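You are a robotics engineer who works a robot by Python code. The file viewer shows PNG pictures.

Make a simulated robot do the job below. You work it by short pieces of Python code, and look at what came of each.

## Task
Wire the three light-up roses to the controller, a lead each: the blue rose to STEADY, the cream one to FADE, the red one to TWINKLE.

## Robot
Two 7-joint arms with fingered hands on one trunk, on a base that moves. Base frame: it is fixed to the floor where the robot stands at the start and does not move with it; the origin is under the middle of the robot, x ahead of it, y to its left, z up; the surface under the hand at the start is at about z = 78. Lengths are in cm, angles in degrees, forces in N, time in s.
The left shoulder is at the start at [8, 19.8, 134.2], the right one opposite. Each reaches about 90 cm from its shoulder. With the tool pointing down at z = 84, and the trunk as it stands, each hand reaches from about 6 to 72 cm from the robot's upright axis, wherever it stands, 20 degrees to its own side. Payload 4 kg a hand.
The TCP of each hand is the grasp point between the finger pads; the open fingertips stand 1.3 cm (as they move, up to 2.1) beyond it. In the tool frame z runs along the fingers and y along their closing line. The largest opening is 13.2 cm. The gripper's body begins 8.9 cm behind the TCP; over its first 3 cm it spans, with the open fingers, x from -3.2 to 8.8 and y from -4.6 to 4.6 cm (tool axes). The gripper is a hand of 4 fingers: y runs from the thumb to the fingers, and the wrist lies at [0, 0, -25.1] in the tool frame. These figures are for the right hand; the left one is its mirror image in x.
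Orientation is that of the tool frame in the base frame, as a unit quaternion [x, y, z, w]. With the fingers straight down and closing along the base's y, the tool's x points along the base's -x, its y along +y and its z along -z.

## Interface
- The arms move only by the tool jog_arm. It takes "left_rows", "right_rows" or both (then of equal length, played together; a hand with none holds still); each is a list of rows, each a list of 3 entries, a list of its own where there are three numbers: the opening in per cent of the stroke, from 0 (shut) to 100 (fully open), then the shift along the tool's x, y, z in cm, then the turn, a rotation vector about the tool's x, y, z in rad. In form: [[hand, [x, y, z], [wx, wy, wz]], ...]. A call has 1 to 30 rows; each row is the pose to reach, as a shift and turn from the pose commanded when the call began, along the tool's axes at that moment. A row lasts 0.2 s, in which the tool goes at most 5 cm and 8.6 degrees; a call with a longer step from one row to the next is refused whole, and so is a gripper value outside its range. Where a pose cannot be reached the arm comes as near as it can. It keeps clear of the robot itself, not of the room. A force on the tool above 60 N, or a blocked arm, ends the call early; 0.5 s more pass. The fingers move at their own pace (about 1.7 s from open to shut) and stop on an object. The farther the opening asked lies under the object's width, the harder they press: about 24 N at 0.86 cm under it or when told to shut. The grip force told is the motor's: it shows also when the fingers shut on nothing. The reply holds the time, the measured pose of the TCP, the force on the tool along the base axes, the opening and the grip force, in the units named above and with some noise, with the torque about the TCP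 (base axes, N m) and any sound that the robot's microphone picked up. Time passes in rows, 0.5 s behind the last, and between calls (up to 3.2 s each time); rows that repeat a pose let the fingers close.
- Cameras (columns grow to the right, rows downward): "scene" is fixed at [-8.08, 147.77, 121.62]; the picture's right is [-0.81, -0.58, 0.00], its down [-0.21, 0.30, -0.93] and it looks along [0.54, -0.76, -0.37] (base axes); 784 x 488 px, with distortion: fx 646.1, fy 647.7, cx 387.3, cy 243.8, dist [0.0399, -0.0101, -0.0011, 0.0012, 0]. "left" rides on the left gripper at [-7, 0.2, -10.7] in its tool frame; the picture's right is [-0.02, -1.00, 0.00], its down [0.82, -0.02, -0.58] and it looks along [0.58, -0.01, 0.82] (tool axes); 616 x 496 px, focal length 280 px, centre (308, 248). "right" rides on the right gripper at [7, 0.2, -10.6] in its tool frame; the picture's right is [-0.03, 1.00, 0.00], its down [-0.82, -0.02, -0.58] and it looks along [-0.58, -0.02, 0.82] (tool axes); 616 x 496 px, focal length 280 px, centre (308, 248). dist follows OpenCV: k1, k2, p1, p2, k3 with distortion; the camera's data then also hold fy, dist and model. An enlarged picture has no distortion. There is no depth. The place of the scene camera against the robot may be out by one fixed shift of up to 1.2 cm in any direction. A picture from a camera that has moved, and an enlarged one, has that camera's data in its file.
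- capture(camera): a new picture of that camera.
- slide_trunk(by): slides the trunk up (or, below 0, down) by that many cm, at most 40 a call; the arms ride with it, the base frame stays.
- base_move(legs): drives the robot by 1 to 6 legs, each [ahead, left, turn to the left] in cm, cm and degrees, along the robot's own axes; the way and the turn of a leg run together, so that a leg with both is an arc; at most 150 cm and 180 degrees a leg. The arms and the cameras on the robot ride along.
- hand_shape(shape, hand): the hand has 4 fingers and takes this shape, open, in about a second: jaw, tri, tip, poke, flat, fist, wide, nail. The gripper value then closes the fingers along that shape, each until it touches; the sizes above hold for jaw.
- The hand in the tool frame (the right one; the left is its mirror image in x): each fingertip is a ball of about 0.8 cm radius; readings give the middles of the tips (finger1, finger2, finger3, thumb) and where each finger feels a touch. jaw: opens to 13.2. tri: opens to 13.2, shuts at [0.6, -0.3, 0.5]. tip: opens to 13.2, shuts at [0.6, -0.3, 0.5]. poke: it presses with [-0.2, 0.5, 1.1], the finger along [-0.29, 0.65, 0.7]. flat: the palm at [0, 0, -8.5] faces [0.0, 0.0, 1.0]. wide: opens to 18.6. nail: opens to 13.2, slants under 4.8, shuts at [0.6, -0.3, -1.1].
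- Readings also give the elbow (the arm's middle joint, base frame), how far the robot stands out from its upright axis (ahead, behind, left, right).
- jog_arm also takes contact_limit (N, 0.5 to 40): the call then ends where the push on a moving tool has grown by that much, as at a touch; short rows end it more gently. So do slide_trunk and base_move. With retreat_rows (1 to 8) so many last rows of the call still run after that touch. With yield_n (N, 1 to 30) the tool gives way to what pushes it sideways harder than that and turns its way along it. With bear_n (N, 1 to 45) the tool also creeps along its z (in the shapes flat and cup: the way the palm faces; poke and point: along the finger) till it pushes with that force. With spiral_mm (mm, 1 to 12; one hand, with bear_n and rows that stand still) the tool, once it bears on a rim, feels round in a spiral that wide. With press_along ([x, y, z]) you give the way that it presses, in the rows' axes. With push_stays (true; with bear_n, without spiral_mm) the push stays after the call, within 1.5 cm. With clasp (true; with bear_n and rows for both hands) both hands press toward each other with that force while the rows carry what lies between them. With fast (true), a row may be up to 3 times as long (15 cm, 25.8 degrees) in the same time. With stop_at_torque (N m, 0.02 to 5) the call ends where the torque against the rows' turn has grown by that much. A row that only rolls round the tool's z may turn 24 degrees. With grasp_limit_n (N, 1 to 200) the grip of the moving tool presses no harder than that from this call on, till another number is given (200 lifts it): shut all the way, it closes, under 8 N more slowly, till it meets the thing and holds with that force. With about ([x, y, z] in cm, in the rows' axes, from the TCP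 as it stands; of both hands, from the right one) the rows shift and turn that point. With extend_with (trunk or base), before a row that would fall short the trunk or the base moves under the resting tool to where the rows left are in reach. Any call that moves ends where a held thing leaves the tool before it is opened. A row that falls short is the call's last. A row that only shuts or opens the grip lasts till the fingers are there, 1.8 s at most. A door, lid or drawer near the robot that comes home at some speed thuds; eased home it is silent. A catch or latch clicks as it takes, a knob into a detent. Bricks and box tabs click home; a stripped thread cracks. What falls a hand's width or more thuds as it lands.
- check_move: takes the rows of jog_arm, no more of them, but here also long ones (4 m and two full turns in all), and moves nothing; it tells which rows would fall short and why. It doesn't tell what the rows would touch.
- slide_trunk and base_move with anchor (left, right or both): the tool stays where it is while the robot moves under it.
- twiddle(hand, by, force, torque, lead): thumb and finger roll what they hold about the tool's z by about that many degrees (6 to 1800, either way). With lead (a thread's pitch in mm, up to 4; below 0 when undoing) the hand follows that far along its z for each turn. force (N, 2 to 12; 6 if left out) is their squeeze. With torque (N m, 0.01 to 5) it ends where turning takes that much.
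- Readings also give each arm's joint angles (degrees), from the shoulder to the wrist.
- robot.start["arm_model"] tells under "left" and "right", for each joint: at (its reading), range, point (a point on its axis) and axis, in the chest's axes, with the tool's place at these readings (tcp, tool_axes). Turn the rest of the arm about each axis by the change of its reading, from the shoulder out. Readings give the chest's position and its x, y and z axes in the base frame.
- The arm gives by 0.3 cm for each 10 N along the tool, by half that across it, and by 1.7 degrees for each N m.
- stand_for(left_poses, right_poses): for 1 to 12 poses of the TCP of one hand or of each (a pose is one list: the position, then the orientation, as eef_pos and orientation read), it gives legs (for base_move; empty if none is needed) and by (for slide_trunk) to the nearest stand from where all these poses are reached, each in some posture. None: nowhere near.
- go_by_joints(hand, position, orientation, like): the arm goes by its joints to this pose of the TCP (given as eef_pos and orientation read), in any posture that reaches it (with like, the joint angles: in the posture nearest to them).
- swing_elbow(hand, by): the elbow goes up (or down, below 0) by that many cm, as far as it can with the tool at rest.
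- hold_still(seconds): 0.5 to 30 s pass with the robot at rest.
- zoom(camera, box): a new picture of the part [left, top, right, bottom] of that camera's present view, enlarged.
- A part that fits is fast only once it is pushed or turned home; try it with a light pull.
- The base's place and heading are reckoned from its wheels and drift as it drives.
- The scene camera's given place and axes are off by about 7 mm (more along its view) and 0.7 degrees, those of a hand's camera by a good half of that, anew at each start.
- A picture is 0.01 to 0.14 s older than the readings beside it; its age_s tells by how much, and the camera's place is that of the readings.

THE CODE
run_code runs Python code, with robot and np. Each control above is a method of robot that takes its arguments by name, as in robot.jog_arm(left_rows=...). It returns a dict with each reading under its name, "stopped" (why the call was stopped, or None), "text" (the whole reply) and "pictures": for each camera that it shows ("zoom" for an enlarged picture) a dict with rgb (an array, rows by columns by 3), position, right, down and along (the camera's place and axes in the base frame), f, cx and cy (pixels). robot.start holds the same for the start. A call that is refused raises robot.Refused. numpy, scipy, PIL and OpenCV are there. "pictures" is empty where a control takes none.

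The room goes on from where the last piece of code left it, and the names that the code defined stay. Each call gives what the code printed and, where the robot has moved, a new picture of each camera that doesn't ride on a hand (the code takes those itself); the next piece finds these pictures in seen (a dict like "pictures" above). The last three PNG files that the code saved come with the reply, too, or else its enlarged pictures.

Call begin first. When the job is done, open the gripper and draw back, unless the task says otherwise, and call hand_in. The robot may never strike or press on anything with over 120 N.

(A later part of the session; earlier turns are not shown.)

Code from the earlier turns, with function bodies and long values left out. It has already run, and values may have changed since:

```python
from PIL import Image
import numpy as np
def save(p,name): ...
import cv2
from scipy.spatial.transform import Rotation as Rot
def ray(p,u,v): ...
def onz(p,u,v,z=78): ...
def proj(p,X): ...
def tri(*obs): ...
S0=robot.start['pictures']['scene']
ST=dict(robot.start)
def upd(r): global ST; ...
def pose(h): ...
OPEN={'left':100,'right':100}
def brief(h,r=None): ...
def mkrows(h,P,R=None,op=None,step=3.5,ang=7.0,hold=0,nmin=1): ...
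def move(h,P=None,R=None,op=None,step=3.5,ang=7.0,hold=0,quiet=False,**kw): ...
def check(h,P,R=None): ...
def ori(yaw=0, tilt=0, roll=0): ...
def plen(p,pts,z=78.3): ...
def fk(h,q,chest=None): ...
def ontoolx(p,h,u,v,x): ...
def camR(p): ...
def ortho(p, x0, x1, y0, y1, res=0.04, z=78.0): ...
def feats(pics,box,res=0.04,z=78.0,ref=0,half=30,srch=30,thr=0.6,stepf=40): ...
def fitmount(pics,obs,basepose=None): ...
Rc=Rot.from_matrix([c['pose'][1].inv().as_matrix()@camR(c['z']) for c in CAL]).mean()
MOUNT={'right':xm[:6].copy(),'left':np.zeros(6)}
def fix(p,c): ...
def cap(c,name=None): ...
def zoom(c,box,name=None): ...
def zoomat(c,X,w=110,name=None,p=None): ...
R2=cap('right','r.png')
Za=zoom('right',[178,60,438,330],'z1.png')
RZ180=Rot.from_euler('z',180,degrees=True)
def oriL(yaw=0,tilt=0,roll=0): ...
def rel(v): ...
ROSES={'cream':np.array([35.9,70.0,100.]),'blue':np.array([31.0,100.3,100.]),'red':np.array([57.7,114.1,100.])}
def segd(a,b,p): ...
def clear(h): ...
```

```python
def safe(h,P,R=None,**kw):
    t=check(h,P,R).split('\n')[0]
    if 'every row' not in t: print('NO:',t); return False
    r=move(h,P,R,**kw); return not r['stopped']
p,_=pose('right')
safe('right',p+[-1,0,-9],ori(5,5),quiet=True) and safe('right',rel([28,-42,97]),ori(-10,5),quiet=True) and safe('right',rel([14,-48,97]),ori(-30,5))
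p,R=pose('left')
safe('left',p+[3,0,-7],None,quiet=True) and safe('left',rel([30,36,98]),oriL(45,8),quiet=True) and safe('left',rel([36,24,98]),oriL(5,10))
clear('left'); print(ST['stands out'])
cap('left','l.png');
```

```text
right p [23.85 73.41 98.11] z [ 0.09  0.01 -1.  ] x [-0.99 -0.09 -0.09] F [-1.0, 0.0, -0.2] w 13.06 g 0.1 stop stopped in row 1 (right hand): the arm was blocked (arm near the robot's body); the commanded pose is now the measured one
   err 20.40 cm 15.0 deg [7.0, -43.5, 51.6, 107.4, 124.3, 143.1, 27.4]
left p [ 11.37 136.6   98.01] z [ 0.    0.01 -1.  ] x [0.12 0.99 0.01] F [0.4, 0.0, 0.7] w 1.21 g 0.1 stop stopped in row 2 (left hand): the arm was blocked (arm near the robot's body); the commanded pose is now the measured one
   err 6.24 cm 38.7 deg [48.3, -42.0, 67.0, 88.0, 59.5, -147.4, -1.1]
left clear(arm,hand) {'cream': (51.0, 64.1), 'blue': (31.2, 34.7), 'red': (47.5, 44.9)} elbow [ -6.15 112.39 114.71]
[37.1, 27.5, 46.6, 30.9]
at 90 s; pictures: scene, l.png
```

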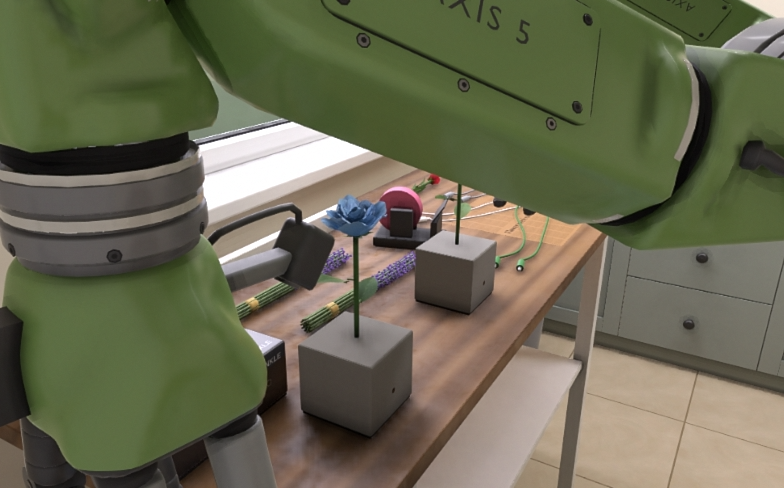

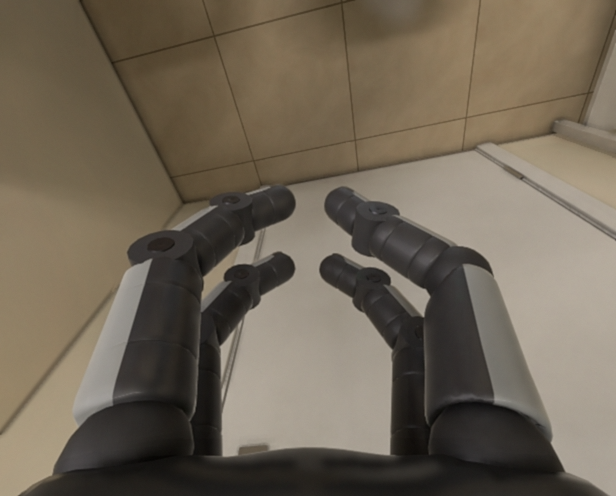

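```python
for h in ['left','right']:
    r=upd(robot.swing_elbow(hand=h,by=15)); print(r['stopped'],ST[h+'_joint angles'],ST[h+'_elbow']); print([l for l in r['text'].split('\n') if not l.startswith(('left','right','chest','trunk','robot','stands'))])
```

```text
None [48.3, -42.0, 67.0, 88.0, 59.5, -147.3, -1.1] [-6.37, 112.64, 114.55]
['t: 91.0', 'stops so far: 2']
None [7.0, -45.4, 55.4, 106.1, 123.4, 144.2, 26.5] [-7.43, 74.04, 113.27]
['t: 91.5', 'stops so far: 2']
at 91 s; pictures: scene
```

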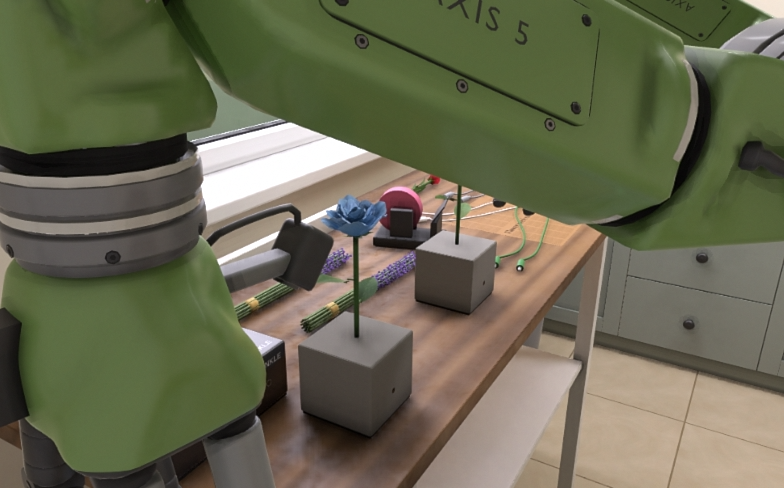

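```python
def camfore(h,q):
    tcp,R,pts=fk(h,q); c=tcp+R@np.array([7 if h=='right' else -7,0,-10.7]); f=(pts[5]-pts[3]); f/=np.linalg.norm(f)
    return round(segd(pts[3],pts[5],c),1), round(np.degrees(np.arccos(f@R[:,2])),0), (pts[2]-ST['chest position']).round(1),(pts[3]-ST['chest position']).round(1)
for h,q in [('right',[5.7,-59.9,94,83.2,108.2,161.1,13]),('left',[54.4,-50.5,80.7,87.3,71.9,-161.4,7.3]),('right',[7,-43.5,51.6,107.4,124.3,143.1,27.4]),('left',[48.3,-42,67,88,59.5,-147.4,-1.1]),('right',[-38.6,-67.5,90.1,95.4,107.4,162.3,56.4]),('right',[-30.7,-10.1,88.9,38.1,108.8,161.9,48.9])]: print(h,camfore(h,q))
p,R=pose('left')
for n,P,RR in [('yaw only',p,oriL(20,0)),('yaw back',p,oriL(150,0)),('shift right',rel([34,30,98]),R),('shift out',p+[8,6,0],R),('down',p+[0,0,-8],R)]:
    print('L',n,check('left',P,RR).split('\n')[0][:130])
p,R=pose('right')
for n,P,RR in [('yaw +',p,ori(70,0)),('yaw -',p,ori(-50,0)),('shift right',rel([34,-36,98]),R),('down',p+[-3,0,-8],R)]:
    print('R',n,check('right',P,RR).split('\n')[0][:130])
```

```text
right (np.float64(11.1), np.float64(111.0), array([ -4.8, -19. ,  -8.4]), array([  7.6, -19. , -20.3]))
left (np.float64(11.7), np.float64(111.0), array([ -0.6,   9.1, -10.7]), array([  5.2,  19.1, -23.4]))
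right (np.float64(12.4), np.float64(104.0), array([ -1.8, -18.7, -12.2]), array([  4.1, -18.9, -28.3]))
left (np.float64(12.7), np.float64(106.0), array([ -0.7,  11.2, -12.5]), array([  5.4,  19.6, -26.1]))
right (np.float64(12.4), np.float64(111.0), array([ -1.4, -29.8,  -6.4]), array([  5.6, -23. , -20.5]))
right (np.float64(11.9), np.float64(111.0), array([  7.3, -20.8, -16.5]), array([ 21.2, -10.6, -16.2]))
L yaw only every row is in reach
L yaw back every row is in reach
L shift right every row is in reach
L shift out every row is in reach
L down every row is in reach
R yaw + every row is in reach
R yaw - every row is in reach
R shift right every row is in reach
R down every row is in reach
at 91 s; pictures: scene
```

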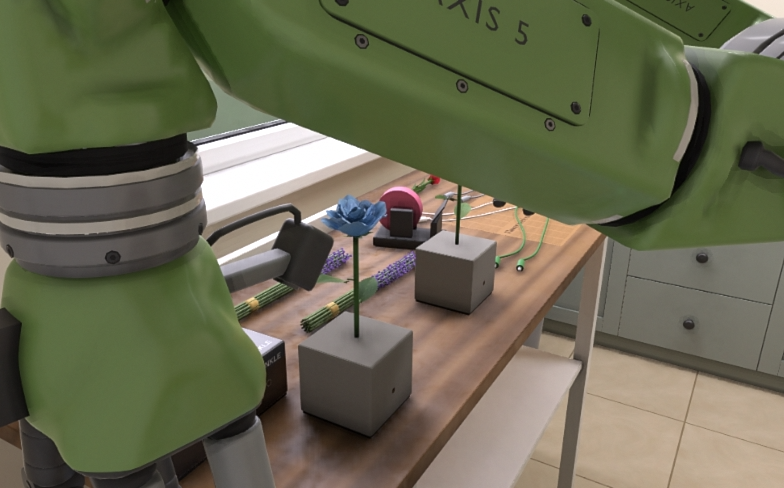

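```python
p,_=pose('right')
safe('right',p+[-1,0,-8],ori(8,10),quiet=True) and safe('right',rel([28,-42,91]),ori(5,10),quiet=True) and safe('right',rel([12,-48,92]),ori(5,0))
p,R=pose('left')
safe('left',p+[2,0,-9],None,quiet=True) and safe('left',rel([33,36,91]),oriL(45,12),quiet=True) and safe('left',rel([37,24,94]),oriL(5,20))
clear('left'); print(ST['stands out'],camfore('left',ST['left_joint angles']),ST['chest position'])
cap('left','l.png');
```

```text
right p [23.52 73.43 96.08] z [ 0.11  0.01 -0.99] x [-0.99 -0.1  -0.11] F [0.4, -0.2, -0.8] w 13.06 g 0.1 stop stopped in row 3 (left hand): the arm was blocked (arm near the robot's body); the commanded pose is now the measured one
   err 5.99 cm 4.3 deg [7.3, -42.9, 46.7, 109.8, 128.9, 137.1, 30.8]
left p [ 20.15 126.17  92.27] z [ 0.24  0.11 -0.96] x [0.86 0.43 0.27] F [0.3, 0.3, -0.3] w 1.21 g 0.0 stop stopped in row 5 (left hand): the arm was blocked (arm near the robot's body); the commanded pose is now the measured one
   err 6.92 cm 22.0 deg [22.0, -42.5, 40.6, 108.2, 36.5, -110.5, -55.1]
left clear(arm,hand) {'cream': (50.4, 50.9), 'blue': (24.0, 21.0), 'red': (38.8, 34.4)} elbow [-13.11 109.18 111.38]
[38.6, 27.5, 36.1, 30.9] (np.float64(15.1), np.float64(84.0), array([ -4.1,  15. , -12.4]), array([ -1.4,  16.5, -29.3])) [-11.68, 92.71, 140.64]
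at 97 s; pictures: scene, l.png
```

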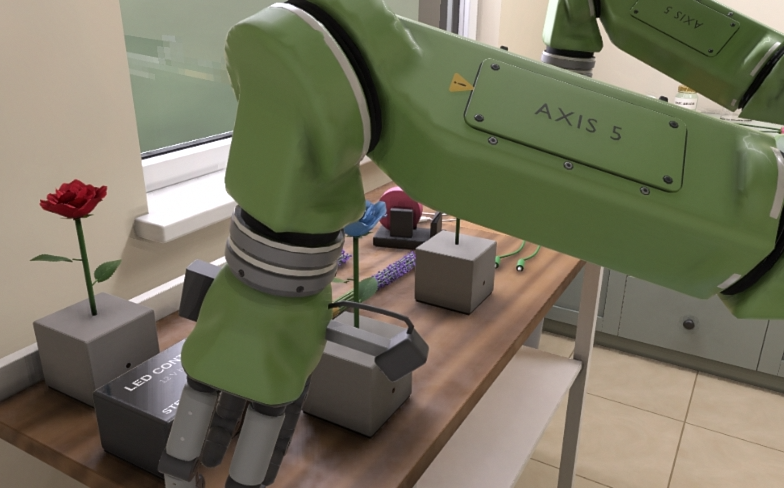

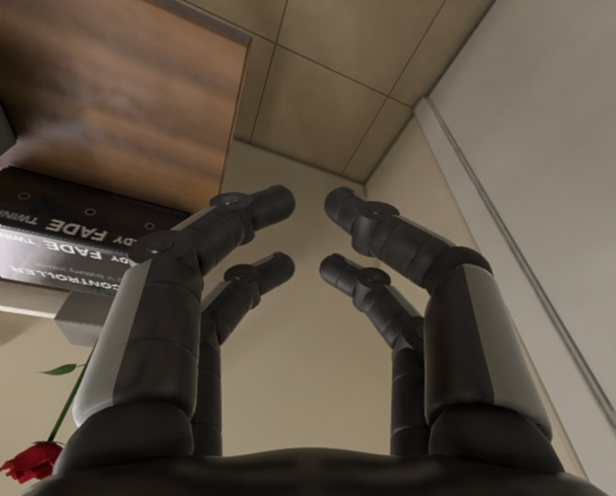

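```python
r=upd(robot.base_move(legs=[[-10,0,0]])); print(r['stopped'],ST['robot x, y, heading'])
p,R=pose('left')
safe('left',p+[12,0,1],oriL(27,10),quiet=True)
print(camfore('left',ST['left_joint angles']))
p,R=pose('right')
safe('right',rel([42,-28,95]),ori(5,10),quiet=True) and safe('right',rel([34,-48,93]),ori(5,5),quiet=True) and safe('right',rel([20,-54,93]),ori(5,0))
print(camfore('right',ST['right_joint angles']))
safe('left',[26,116,94],oriL(6,10))
clear('left'); print(ST['stands out'],camfore('left',ST['left_joint angles']),ST['chest position'])
cap('left','l.png');
```

```text
None [-21.59, 91.68, 5.5]
(np.float64(14.2), np.float64(92.0), array([  0.6,  18.6, -15.8]), array([ 11.1,  22. , -29. ]))
right p [ 3.35 39.87 92.8 ] z [ 0. -0. -1.] x [-1.   -0.08 -0.  ] F [0.5, -0.3, 0.2] w 13.06 g 0.0 stop None
   err 0.28 cm 0.3 deg [70.6, -19.9, 51.1, 77.0, 127.5, 138.0, -32.4]
(np.float64(15.2), np.float64(101.0), array([  7.3, -13.8, -15.8]), array([ 12.3, -24.5, -28.3]))
left p [ 26.13 116.11  94.17] z [ 0.17  0.01 -0.99] x [0.98 0.1  0.17] F [0.0, -0.2, 0.4] w 1.21 g 0.0 stop None
   err 0.24 cm 0.5 deg [0.3, -15.8, 49.7, 75.8, 43.9, -124.5, -46.2]
left clear(arm,hand) {'cream': (42.4, 40.4), 'blue': (17.1, 10.1), 'red': (31.6, 26.4)} elbow [ -7.96 112.66 112.07]
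[53.0, 27.5, 27.5, 62.3] (np.float64(14.0), np.float64(93.0), array([  1.4,  19.8, -16.1]), array([ 13.7,  21.1, -28. ])) [-21.62, 91.55, 140.12]
at 107 s; pictures: scene, l.png
```

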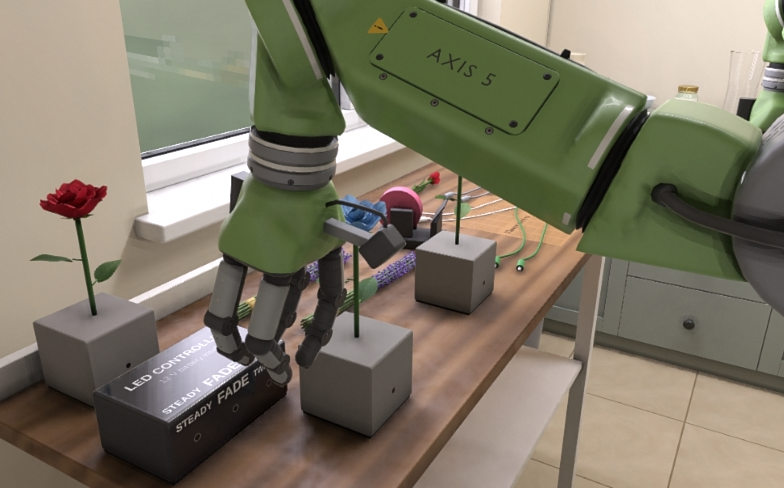

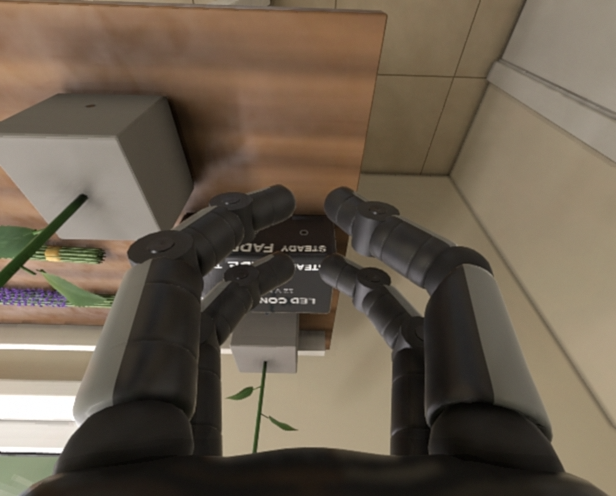

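```python
upd(robot.hand_shape(shape='jaw',hand='left')); OPEN['left']=100
r=upd(robot.base_move(legs=[[7,0,0]])); print(r['stopped'],ST['robot x, y, heading'])
safe('left',[38,115,93],oriL(7,0),quiet=True); clear('left')
La=cap('left','l0.png')
safe('left',[42.6,112.5,92],oriL(97,0)); clear('left')
Lb=cap('left','l.png')
def mark(p,pts,name,scale=1,col=(255,0,0)):
    im=np.ascontiguousarray(np.asarray(p['rgb']).astype('uint8'))
    if scale!=1: im=cv2.resize(im,None,fx=scale,fy=scale,interpolation=cv2.INTER_CUBIC)
    else: im=im.copy()
    for X in pts:
        u,v=proj(p,X)*scale
        if abs(u)<1e4 and abs(v)<1e4: cv2.drawMarker(im,(int(round(u-.5)),int(round(v-.5))),col,cv2.MARKER_CROSS,11,1)
    if name: Image.fromarray(im).save(name)
    return im
CT=[[38.69,103.53,84.3],[36.68,120.23,84.3],[48.59,104.65,84.3],[46.4,121.48,84.3],[54.03,109.18,85.8],[53.03,118.14,85.8],[53.36,113.61,80.96]]
mark(La,CT,'l0.png'); mark(Lb,CT,'l.png');
```

```text
None [-15.13, 92.56, 5.6]
left clear(arm,hand) {'cream': (39.1, 37.8), 'blue': (13.5, 9.1), 'red': (18.2, 13.0)} elbow [  7.21 113.37 115.18]
left p [ 42.65 112.7   91.87] z [ 0.  0. -1.] x [-0.13  0.99  0.  ] F [0.6, 0.3, 0.5] w 13.19 g 0.1 stop None
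   err 0.24 cm 0.5 deg [-5.5, 14.8, 45.9, 33.2, 38.0, -115.0, 45.7]
left clear(arm,hand) {'cream': (37.0, 36.3), 'blue': (12.5, 10.0), 'red': (13.8, 8.3)} elbow [ 11.81 112.69 118.54]
at 115 s; pictures: scene, l0.png, l.png
```

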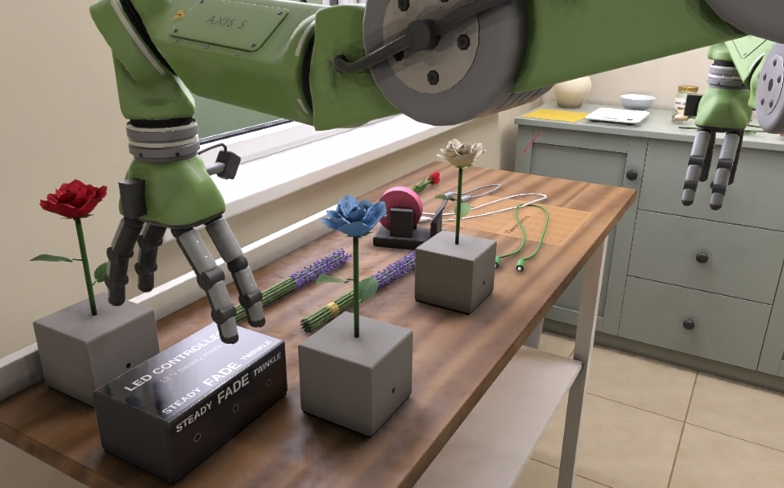

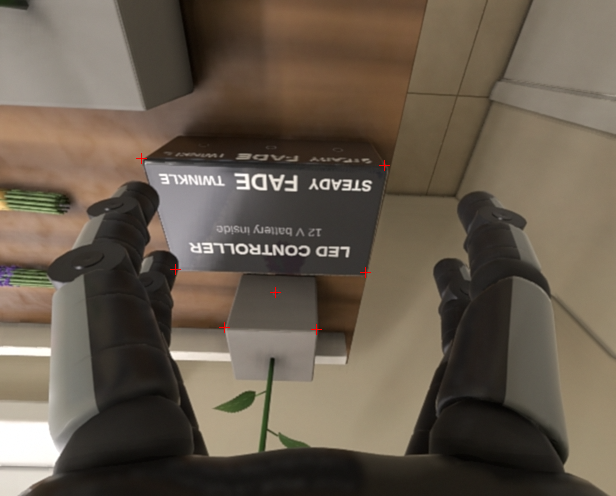

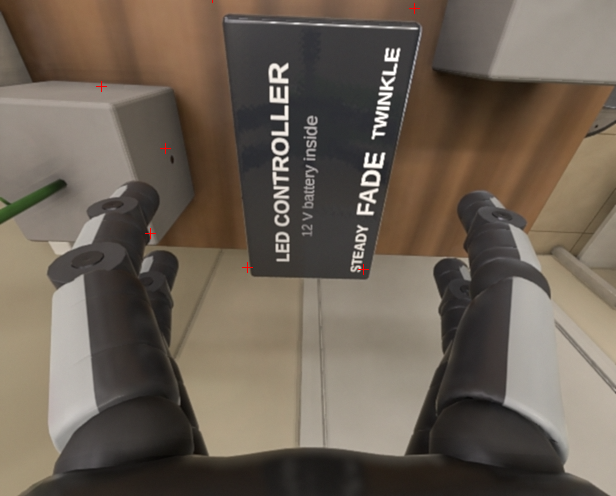

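```python
print(onz(Lb,224,17,84.3),onz(Lb,422,25,84.3),onz(Lb,252,276,84.3),onz(Lb,369,280,84.3))
def still(t=0.6):
    r=upd(robot.hold_still(seconds=t)); return np.array(r['left_wrist_force'])
def extra(r): print([l for l in r['text'].split('\n') if not l.startswith(('left_e','left_o','left_w','left_j','left_s','left_fing','left_ft','left_gr','right_','chest','trunk','robot','stands'))])
F0=still(); print(F0)
r=move('left',[42.4,112.6,81.3],oriL(97,0),contact_limit=8)
if not r['stopped']:
    r=move('left',op=60,hold=6); extra(r); print(ST['left_fingertips'],still())
    p,R=pose('left')
    r=move('left',p+[0,0,0.4],step=0.2,contact_limit=25); print(still()); extra(r)
zoom('scene',[60,260,330,488],'z1.png');
```

```text
[ 48.04 105.3   84.3 ] [ 38.09 104.08  84.3 ] [ 45.98 122.37  84.3 ] [ 35.94 121.27  84.3 ]
[-0.3  0.3  0.2]
left p [ 42.46 112.54  81.39] z [ 0. -0. -1.] x [-0.12  0.99 -0.  ] F [-0.2, 0.7, -0.4] w 13.19 g 0.2 stop None
   err 0.12 cm 0.2 deg [-5.7, 24.1, 25.9, 27.7, 27.9, -92.7, 34.6]
left p [ 42.47 112.51  81.4 ] z [ 0. -0. -1.] x [-0.12  0.99 -0.  ] F [-1.7, 0.8, -1.9] w 9.42 g 24.1 stop None
   err 0.03 cm 0.0 deg [-5.7, 23.9, 26.1, 27.8, 28.0, -92.8, 34.8]
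['t: 123.2', 'left_mean force: [-0.58, -0.02, -0.05]', 'left_touch: [[-1.79, 4.86, 0.57], [1.81, 4.9, 0.5], [1.79, -5.22, 0.49], [-1.81, -5.17, 0.55]]', "left joints allow a turn about the tool's z of: [210.0, -140.0]", 'stops so far: 4']
[[-1.82, 5.25, 0.51], [1.77, 5.34, 0.45], [1.8, -5.63, 0.48], [-1.77, -5.7, 0.62]] [ 0.6  1.8 -1.6]
left p [ 42.24 112.43  81.34] z [ 0. -0. -1.] x [-0.12  0.99 -0.  ] F [0.1, 0.0, -11.5] w 9.43 g 24.0 stop None
   err 0.52 cm 0.1 deg [-5.8, 22.8, 27.2, 28.5, 28.2, -93.5, 35.1]
[  0.5  -0.3 -12.5]
['t: 124.8', 'left_touch: [[-1.74, 4.77, 0.47], [1.82, 4.8, 0.55], [1.82, -5.25, 0.41], [-1.81, -5.23, 0.48]]', "left joints allow a turn about the tool's z of: [210.0, -140.0]", 'stops so far: 4']
at 125 s; pictures: scene, z1.png
```

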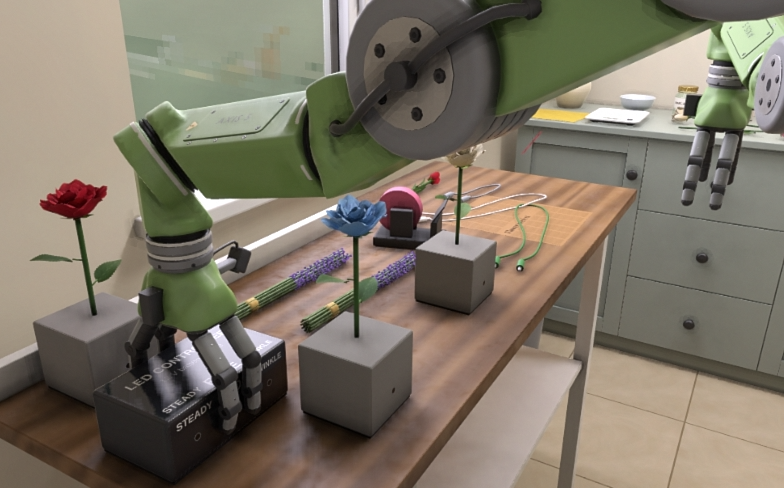

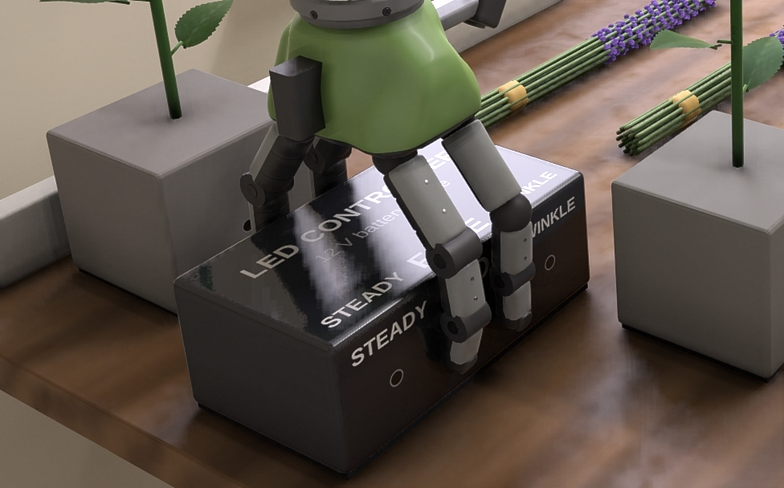

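```python
def shift(h,d,n=None,op=None,hold=0,**kw):
    p,R=pose(h); v=R.inv().apply(np.array(d,float))
    if n is None: n=max(1,int(np.ceil(np.linalg.norm(d)/2.0)))
    o=OPEN[h] if op is None else op; OPEN[h]=o
    rows=[[o,list(map(float,v*i/n)),[0,0,0]] for i in range(1,n+1)]; rows+= [rows[-1]]*hold
    r=upd(robot.jog_arm(**{h+'_rows':rows},**kw))
    if r['stopped']: print('STOP',r['stopped'])
    return r
for i in range(2):
    shift('left',[0,0,0.3],n=2,contact_limit=15); F=still(); print(F,pose('left')[0],ST['left_ft_torque'])
    if F[2]<-24: break
zoom('scene',[60,260,330,488],'z1.png');
```

```text
[  0.4  -0.6 -12.9] [ 42.34 112.5   81.8 ] [-0.01, -0.01, 0.0]
[ -0.6  -0.3 -13.5] [ 42.35 112.51  82.5 ] [0.03, -0.06, 0.0]
at 128 s; pictures: scene, z1.png
```

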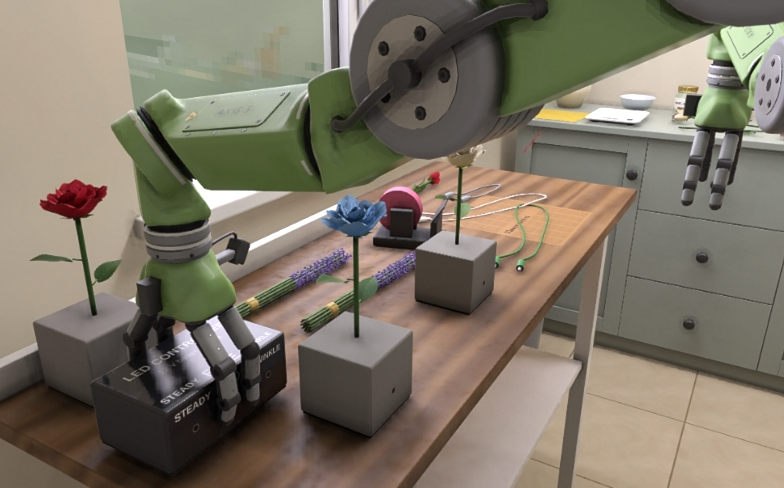

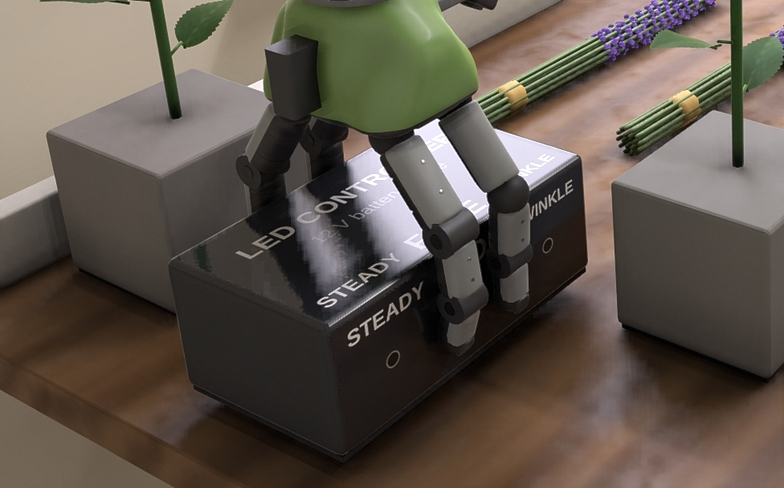

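```python
shift('left',np.array([-0.995,-0.1,0])*2.5,n=6,contact_limit=6); print(still(),pose('left')[0])
shift('left',[0,0,-0.8],n=5,contact_limit=8); F=still(); print(F,pose('left')[0])
for i in range(6):
    if F[2]>-2.5: break
    shift('left',[0,0,-0.2],n=2); F=still(); print(F,pose('left')[0])
if F[2]>-4:
    shift('left',[0,0,0],op=96,hold=4)
    p,R=pose('left'); move('left',[p[0],p[1],92])
Lb=cap('left','l.png')
```

```text
[ -0.5   1.2 -13.3] [ 39.78 112.13  82.49]
[ -0.4   0.1 -12.7] [ 39.86 112.31  81.59]
[  0.2   1.  -13. ] [ 39.86 112.25  81.55]
[ 0.6  1.3 -6.8] [ 39.85 112.25  81.49]
[ 0.5  0.1 -4.6] [ 39.95 112.23  81.34]
[0.1 2.5 2. ] [ 39.95 112.22  81.32]
left p [ 39.68 112.18  91.35] z [ 0. -0. -1.] x [-0.12  0.99 -0.  ] F [0.5, 0.1, -0.6] w 12.77 g 0.0 stop None
   err 0.67 cm 0.0 deg [-6.1, 5.0, 53.3, 36.9, 39.3, -116.7, 46.5]
at 143 s; pictures: scene, l.png
```

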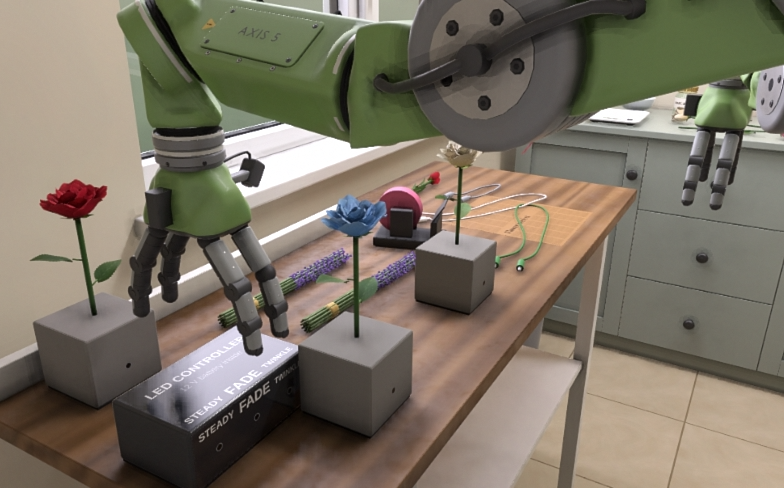

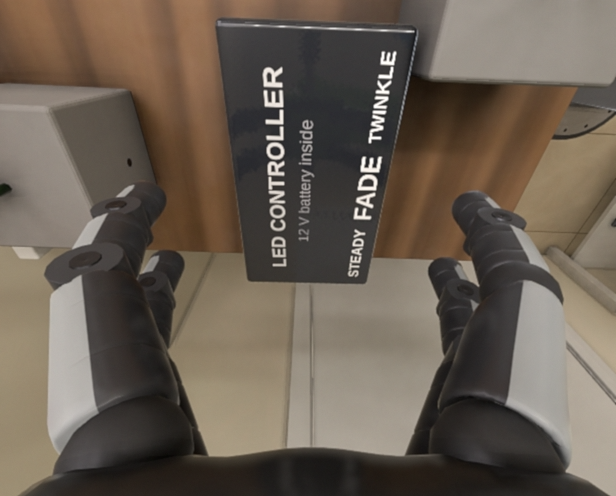

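```python
def precise(h,P,R=None,tol=0.08,it=3,**kw):
    if R is None: R=pose(h)[1]
    for i in range(it):
        r=move(h,P,R,quiet=True,hold=1,**kw)
        if r['stopped']: return r
        if np.linalg.norm(pose(h)[0]-P)<tol and np.degrees((pose(h)[1].inv()*R).magnitude())<0.4: break
    return r
safe('left',[36,116,93],oriL(7,5),quiet=True)
r=upd(robot.base_move(legs=[[-17,-6,0]])); print(r['stopped'],ST['robot x, y, heading']); brief('left')
safe('left',[20,108,92],oriL(6.5,25),quiet=True) and safe('left',[20.5,99.2,90],oriL(6.5,45)); clear('left')
La=cap('left')
BT=[[27.35,95.42,85.85],[26.32,104.28,85.85],[35.2,105.2,85.85],[36.2,96.4,85.85],[26.74,99.7,81]]
mark(La,BT,'l.png');
```

```text
None [-30.98, 85.42, 5.4]
left p [ 19.47 108.42  93.13] z [ 0.1   0.01 -1.  ] x [0.99 0.13 0.1 ] F [0.4, 1.1, -0.1] w 12.79 g 0.1 stop None
left p [ 20.5  108.24  91.82] z [ 0.41  0.04 -0.91] x [0.9  0.11 0.42] F [-0.5, 0.2, 0.0] w 12.79 g 0.1 stop None
   err 0.58 cm 0.5 deg [-2.7, -20.2, 46.3, 79.0, 28.0, -96.5, -56.9]
left p [20.47 99.22 89.94] z [ 0.7   0.09 -0.71] x [0.7  0.07 0.71] F [-0.2, 0.3, -0.5] w 12.79 g 0.0 stop None
   err 0.07 cm 0.8 deg [-22.4, -27.0, 35.5, 86.8, -3.5, -64.0, -43.7]
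left clear(arm,hand) {'cream': (34.4, 28.9), 'blue': (20.5, 10.4), 'red': (49.2, 39.6)} elbow [-26.67 105.72 108.54]
at 156 s; pictures: scene, l.png
```

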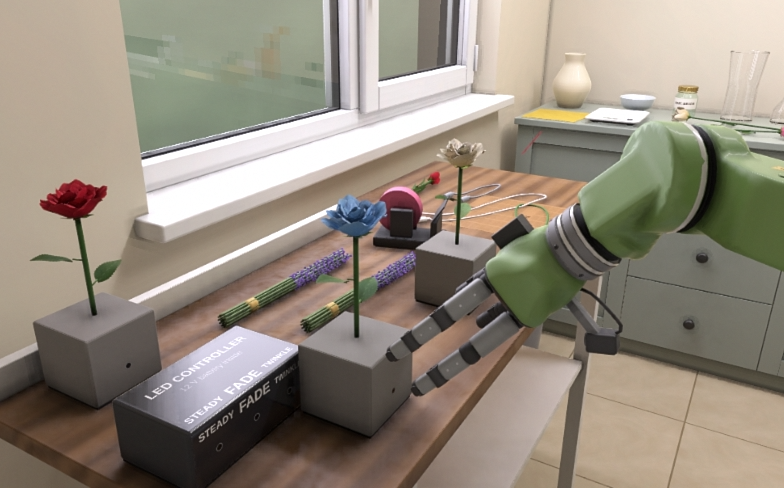

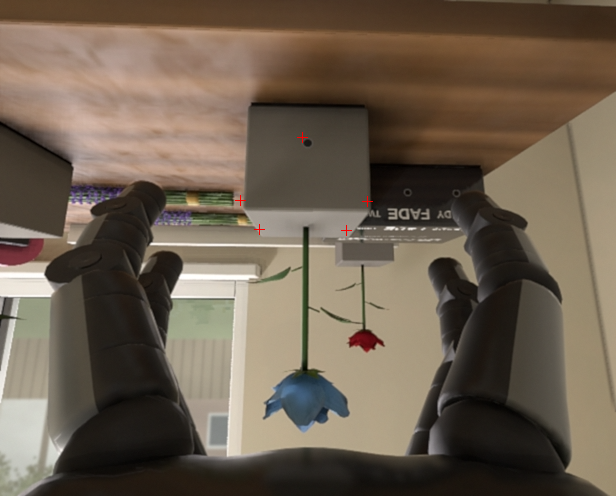

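```python
r=move('left',[29.7,100.3,82.9],oriL(6.5,45),contact_limit=6); clear('left')
if not r['stopped']:
    r=shift('left',[0,0,0],op=52,hold=6); extra(r); print(still())
    for i in range(3):
        shift('left',[0,0,0.35],n=2); F=still(); print(F,pose('left')[0],ST['left_ft_torque'])
zoom('scene',[260,170,540,470],'z1.png');
```

```text
left p [ 29.64 100.4   82.88] z [ 0.7   0.08 -0.71] x [0.7  0.08 0.71] F [0.4, 0.5, -0.3] w 12.79 g 0.0 stop None
   err 0.12 cm 0.3 deg [-16.2, -4.4, 24.4, 62.6, -6.2, -46.9, -50.9]
left clear(arm,hand) {'cream': (28.2, 26.9), 'blue': (10.2, 6.0), 'red': (39.5, 31.9)} elbow [-17.4  103.91 108.28]
['t: 163.8', 'left_mean force: [0.5, -0.94, 0.15]', 'left_touch: [[-1.86, 4.51, 0.54], [1.77, 4.57, 0.53], [1.8, -4.47, 0.52], [-1.8, -4.49, 0.42]]', "left joints allow a turn about the tool's z of: [120.0, -220.0]", 'stops so far: 4']
[ 1.5 -1.7  0.2]
[ 1.4  0.1 -8. ] [ 29.75 100.27  82.79] [-0.05, -0.03, -0.03]
[ -0.4  -0.3 -14.9] [ 29.66 100.29  83.2 ] [-0.04, 0.15, -0.01]
[  1.   -0.6 -15.1] [ 29.7  100.26  83.87] [0.01, 0.13, 0.01]
at 168 s; pictures: scene, z1.png
```

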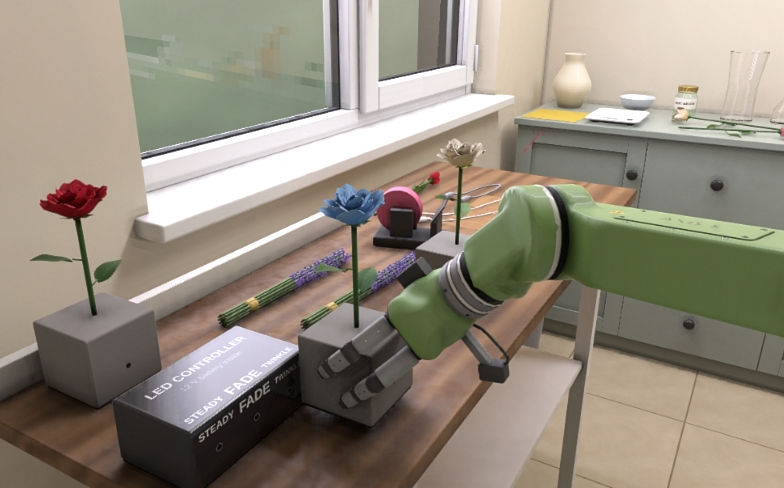

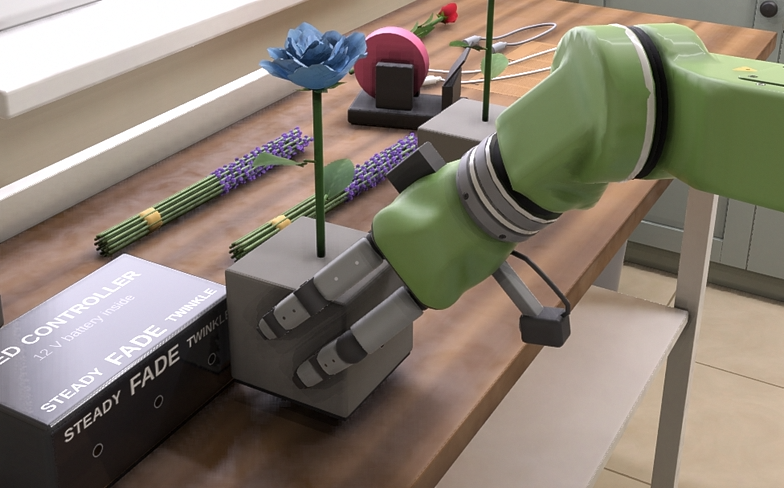

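```python
shift('left',np.array([0.1,-0.995,0])*4.1,n=8,contact_limit=6); print(still(),pose('left')[0])
shift('left',[0,0,-0.9],n=5,contact_limit=8); F=still(); print(F,pose('left')[0])
for i in range(8):
    if F[2]>-2.5: break
    shift('left',[0,0,-0.2],n=2); F=still(); print(F,pose('left')[0])
if F[2]>-4:
    shift('left',[0,0,0],op=96,hold=4)
    shift('left',[-9,-1,6.5],n=6); brief('left')
La=cap('left','l.png'); Zs=zoom('scene',[80,270,450,488],'z1.png')
```

```text
[ -0.7  -0.9 -14.9] [30.02 96.29 83.99]
[  0.3   0.7 -15.8] [30.11 96.14 83.09]
[  0.    0.2 -12.9] [30.05 96.15 82.94]
[-0.5 -0.9 -9.2] [30.02 96.05 82.94]
[ 2.4  1.8 -3.4] [30.01 96.04 82.92]
[2.4 0.5 2. ] [30.01 96.04 82.9 ]
left p [20.94 95.33 88.76] z [ 0.7   0.08 -0.71] x [0.7  0.08 0.71] F [0.3, -1.0, 0.2] w 12.68 g 0.1 stop None
at 185 s; pictures: scene, l.png, z1.png
```

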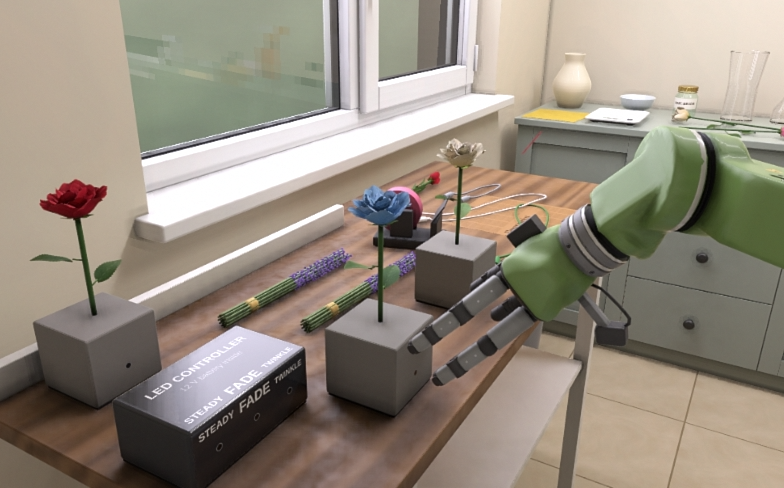

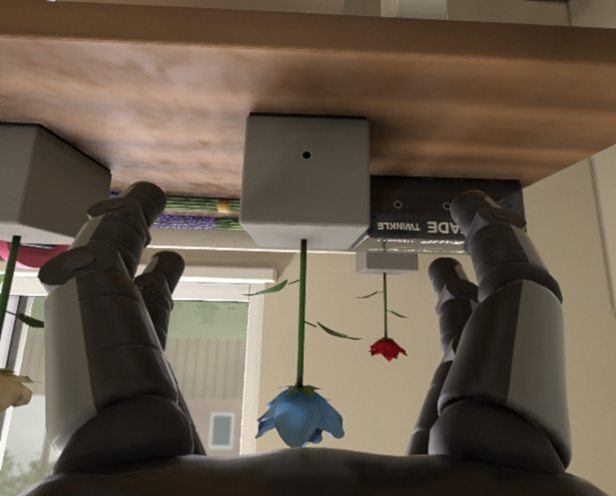

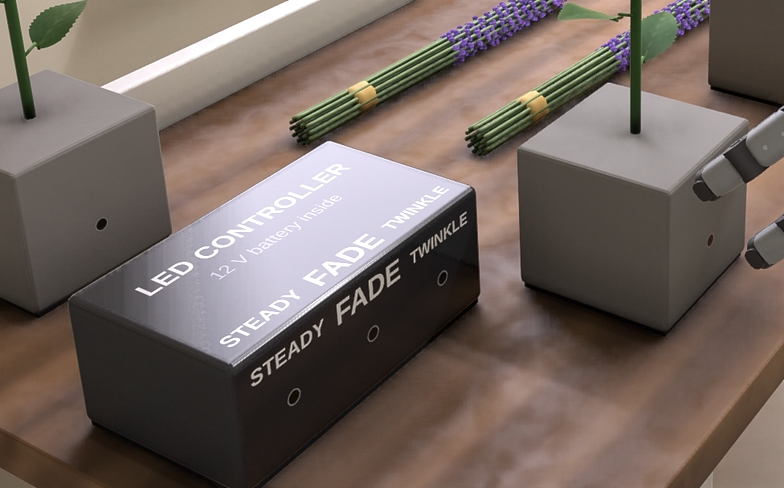

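```python
ROSES['blue']=np.array([31.4,96.1,100.])
print('cabinet',onz(S0,600,340,0),onz(S0,690,372,0), onz(S0,690,143,88))
safe('left',[17,97,95],oriL(6.5,15),quiet=True)
safe('right',rel([32,-46,93]),ori(5,0))
print(ST['stands out'])
r=upd(robot.base_move(legs=[[0,-62,0]])); print(r['stopped'],ST['robot x, y, heading']); brief('left')
La=cap('left','l.png'); cap('right','r.png');
```

```text
cabinet [ 50.3  -70.85   0.  ] [ 18.6  -67.22   0.  ] [ 21.33 -14.53  88.  ]
right p [ 4.61 42.61 93.04] z [ 0. -0. -1.] x [-1.   -0.08 -0.  ] F [0.3, -0.1, -0.2] w 13.06 g 0.1 stop None
   err 0.64 cm 0.3 deg [47.7, -21.2, 49.7, 82.2, 123.6, 143.0, -13.3]
[52.2, 27.5, 28.8, 54.1]
None [-25.66, 24.29, 5.2]
left p [22.64 35.89 95.04] z [ 0.26  0.02 -0.97] x [0.96 0.11 0.26] F [-0.5, 0.2, 0.6] w 12.68 g 0.1 stop None
at 192 s; pictures: scene, l.png, r.png
```

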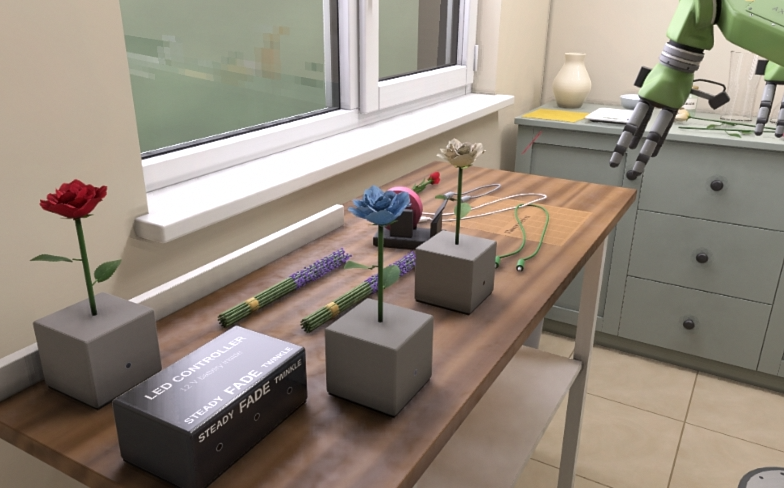

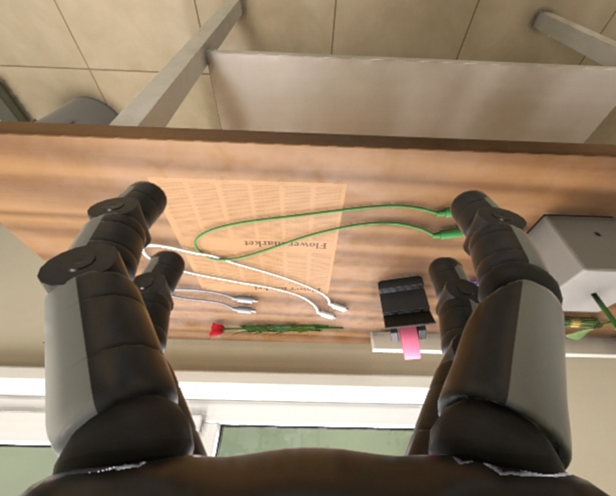

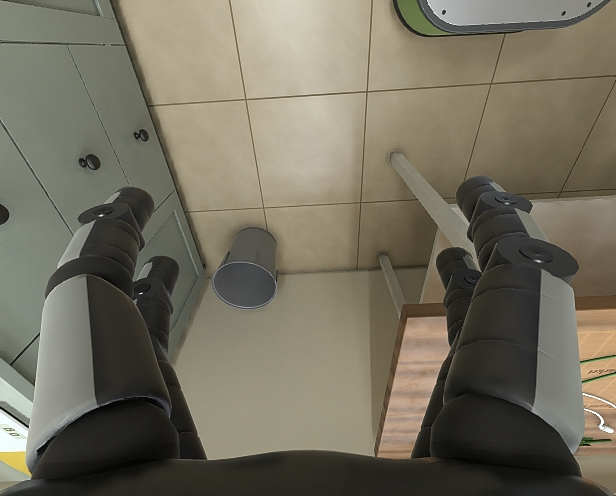

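```python
r=upd(robot.base_move(legs=[[13,0,0]])); print(r['stopped'],ST['robot x, y, heading']); brief('left')
CALL=[]
cands=[([42,30,92],oriL(0,-8)),([41,28,87],oriL(0,0)),([42,26,92],oriL(45,-10)),([44,26,94],oriL(90,-15)),([42,24,86],oriL(95,0)),([42,26,90],oriL(135,0)),([40,26,89],oriL(20,10,-10)),([44,32,93],oriL(-45,-10)),([44,32,87],oriL(-85,0)),([43,28,88],oriL(0,-10,12))]
for P,R in cands:
    if not safe('left',P,R,hold=3,quiet=True): continue
    r=upd(robot.hold_still(seconds=0.5))
    z=zoom('left',[154,60,462,308])
    CALL.append(dict(z=z,pose=pose('left')))
pics=[c['z'] for c in CALL]; print(len(pics))
obs,O=feats(pics,(27,58,16,46),ref=len(pics)-1,stepf=25,srch=35)
print(len(obs),np.bincount([k for o in obs for k,_,_ in o]))
xl=fitmount(pics,obs)
print(np.array([c['pose'][1].inv().apply(c['z']['position']-c['pose'][0]) for c in CALL]).T)
save(pics[-1],'l.png')
```

```text
None [-12.59, 25.37, 5.6]
left p [35.64 36.98 95.12] z [ 0.26  0.03 -0.97] x [0.96 0.11 0.26] F [-1.2, -0.3, -0.1] w 12.68 g 0.1 stop None
10
164 [164 118 123 112  80  92 116 151  98 164]
t [ 0.04 -0.28 -0.63] rot deg [-0.04 -0.16  0.27] z 77.90846702633687 med res 0.042131454980687266 before 0.16399999999999437
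[[-0.01 -0.05 -0.02  0.12  0.03  0.01 -0.02  0.01 -0.05  0.01]
 [ 0.08  0.01  0.01 -0.03 -0.09  0.07  0.02 -0.03 -0.08  0.01]]
[[ -6.92  -7.09  -7.05  -6.84  -6.98  -6.91  -7.14  -7.08  -7.06  -7.05]
 [ -0.03   0.15   0.03   0.24   0.23   0.34   0.05  -0.01   0.29   0.11]
 [-10.59 -10.63 -10.49 -10.62 -10.59 -10.55 -10.58 -10.68 -10.53 -10.44]]
at 223 s; pictures: scene, l.png
```

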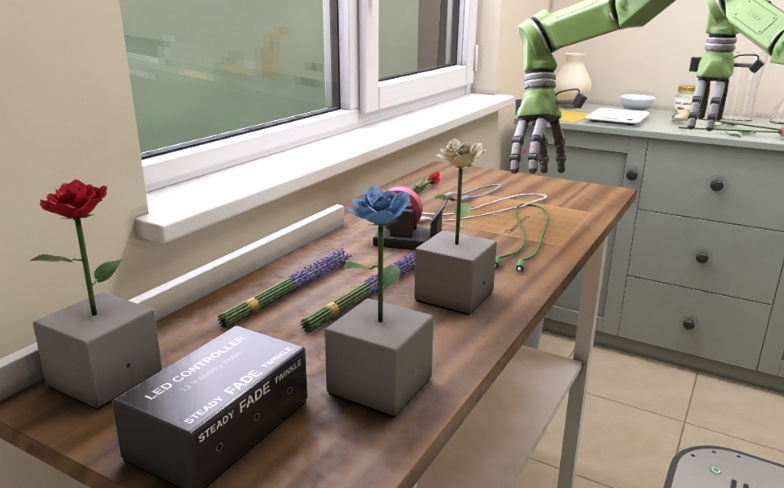

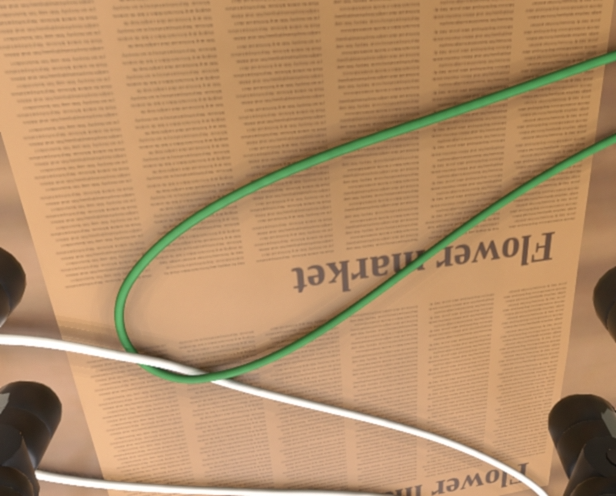

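```python
MOUNT['left']=xl[:6].copy()
TC={'left':np.array([-7.0,0.16,-10.65]),'right':np.array([6.95,0.17,-10.62])}
RC={'left':Rot.from_matrix([c['pose'][1].inv().as_matrix()@camR(c['z']) for c in CALL]).mean(),'right':Rc}
def hp(p,h='left'):
    c,R=p['raw']; Rt=Rot.from_matrix(R)*RC[h].inv(); return c-Rt.apply(TC[h]),Rt
def t2w(p,v,h='left'):
    P,R=hp(p,h); return P+R.apply(v)
def w2t(p,X,h='left'):
    P,R=hp(p,h); return R.inv().apply(np.array(X,float)-P)
def circ(im,p,X,r,col=(255,0,0)):
    v=X-p['position']; d=np.linalg.norm(v); v=v/d; a=np.cross(v,[0.3,0.5,0.8]); a/=np.linalg.norm(a); b=np.cross(v,a)
    for t in np.linspace(0,2*np.pi,40,endpoint=False):
        u,w=proj(p,X+r*(np.cos(t)*a+np.sin(t)*b))
        if 0<=u<im.shape[1] and 0<=w<im.shape[0]: cv2.circle(im,(int(u),int(w)),1,col,-1)
safe('left',[41,34,90],oriL(5,0),quiet=True)
shift('left',[0,0,0],op=16,hold=4); 
tips=np.mean([upd(robot.hold_still(seconds=0.5))['left_fingertips'] for i in range(4)],0); print(tips,ST['left_width'])
z=zoom('left',[228,170,388,299]); im=z['rgb'].copy()
for t in tips: circ(im,z,t2w(z,t),0.8)
Image.fromarray(im).resize((1232,992)).save('z1.png')
print(hp(z)[0],pose('left')[0])
```

```text
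[[-1.82  1.76  0.47]
 [ 1.79  1.78  0.47]
 [ 1.84 -1.84  0.51]
 [-1.88 -1.91  0.55]] 2.01
[40.84 34.15 89.74] [40.86 34.   89.66]
at 230 s; pictures: scene, z1.png
```

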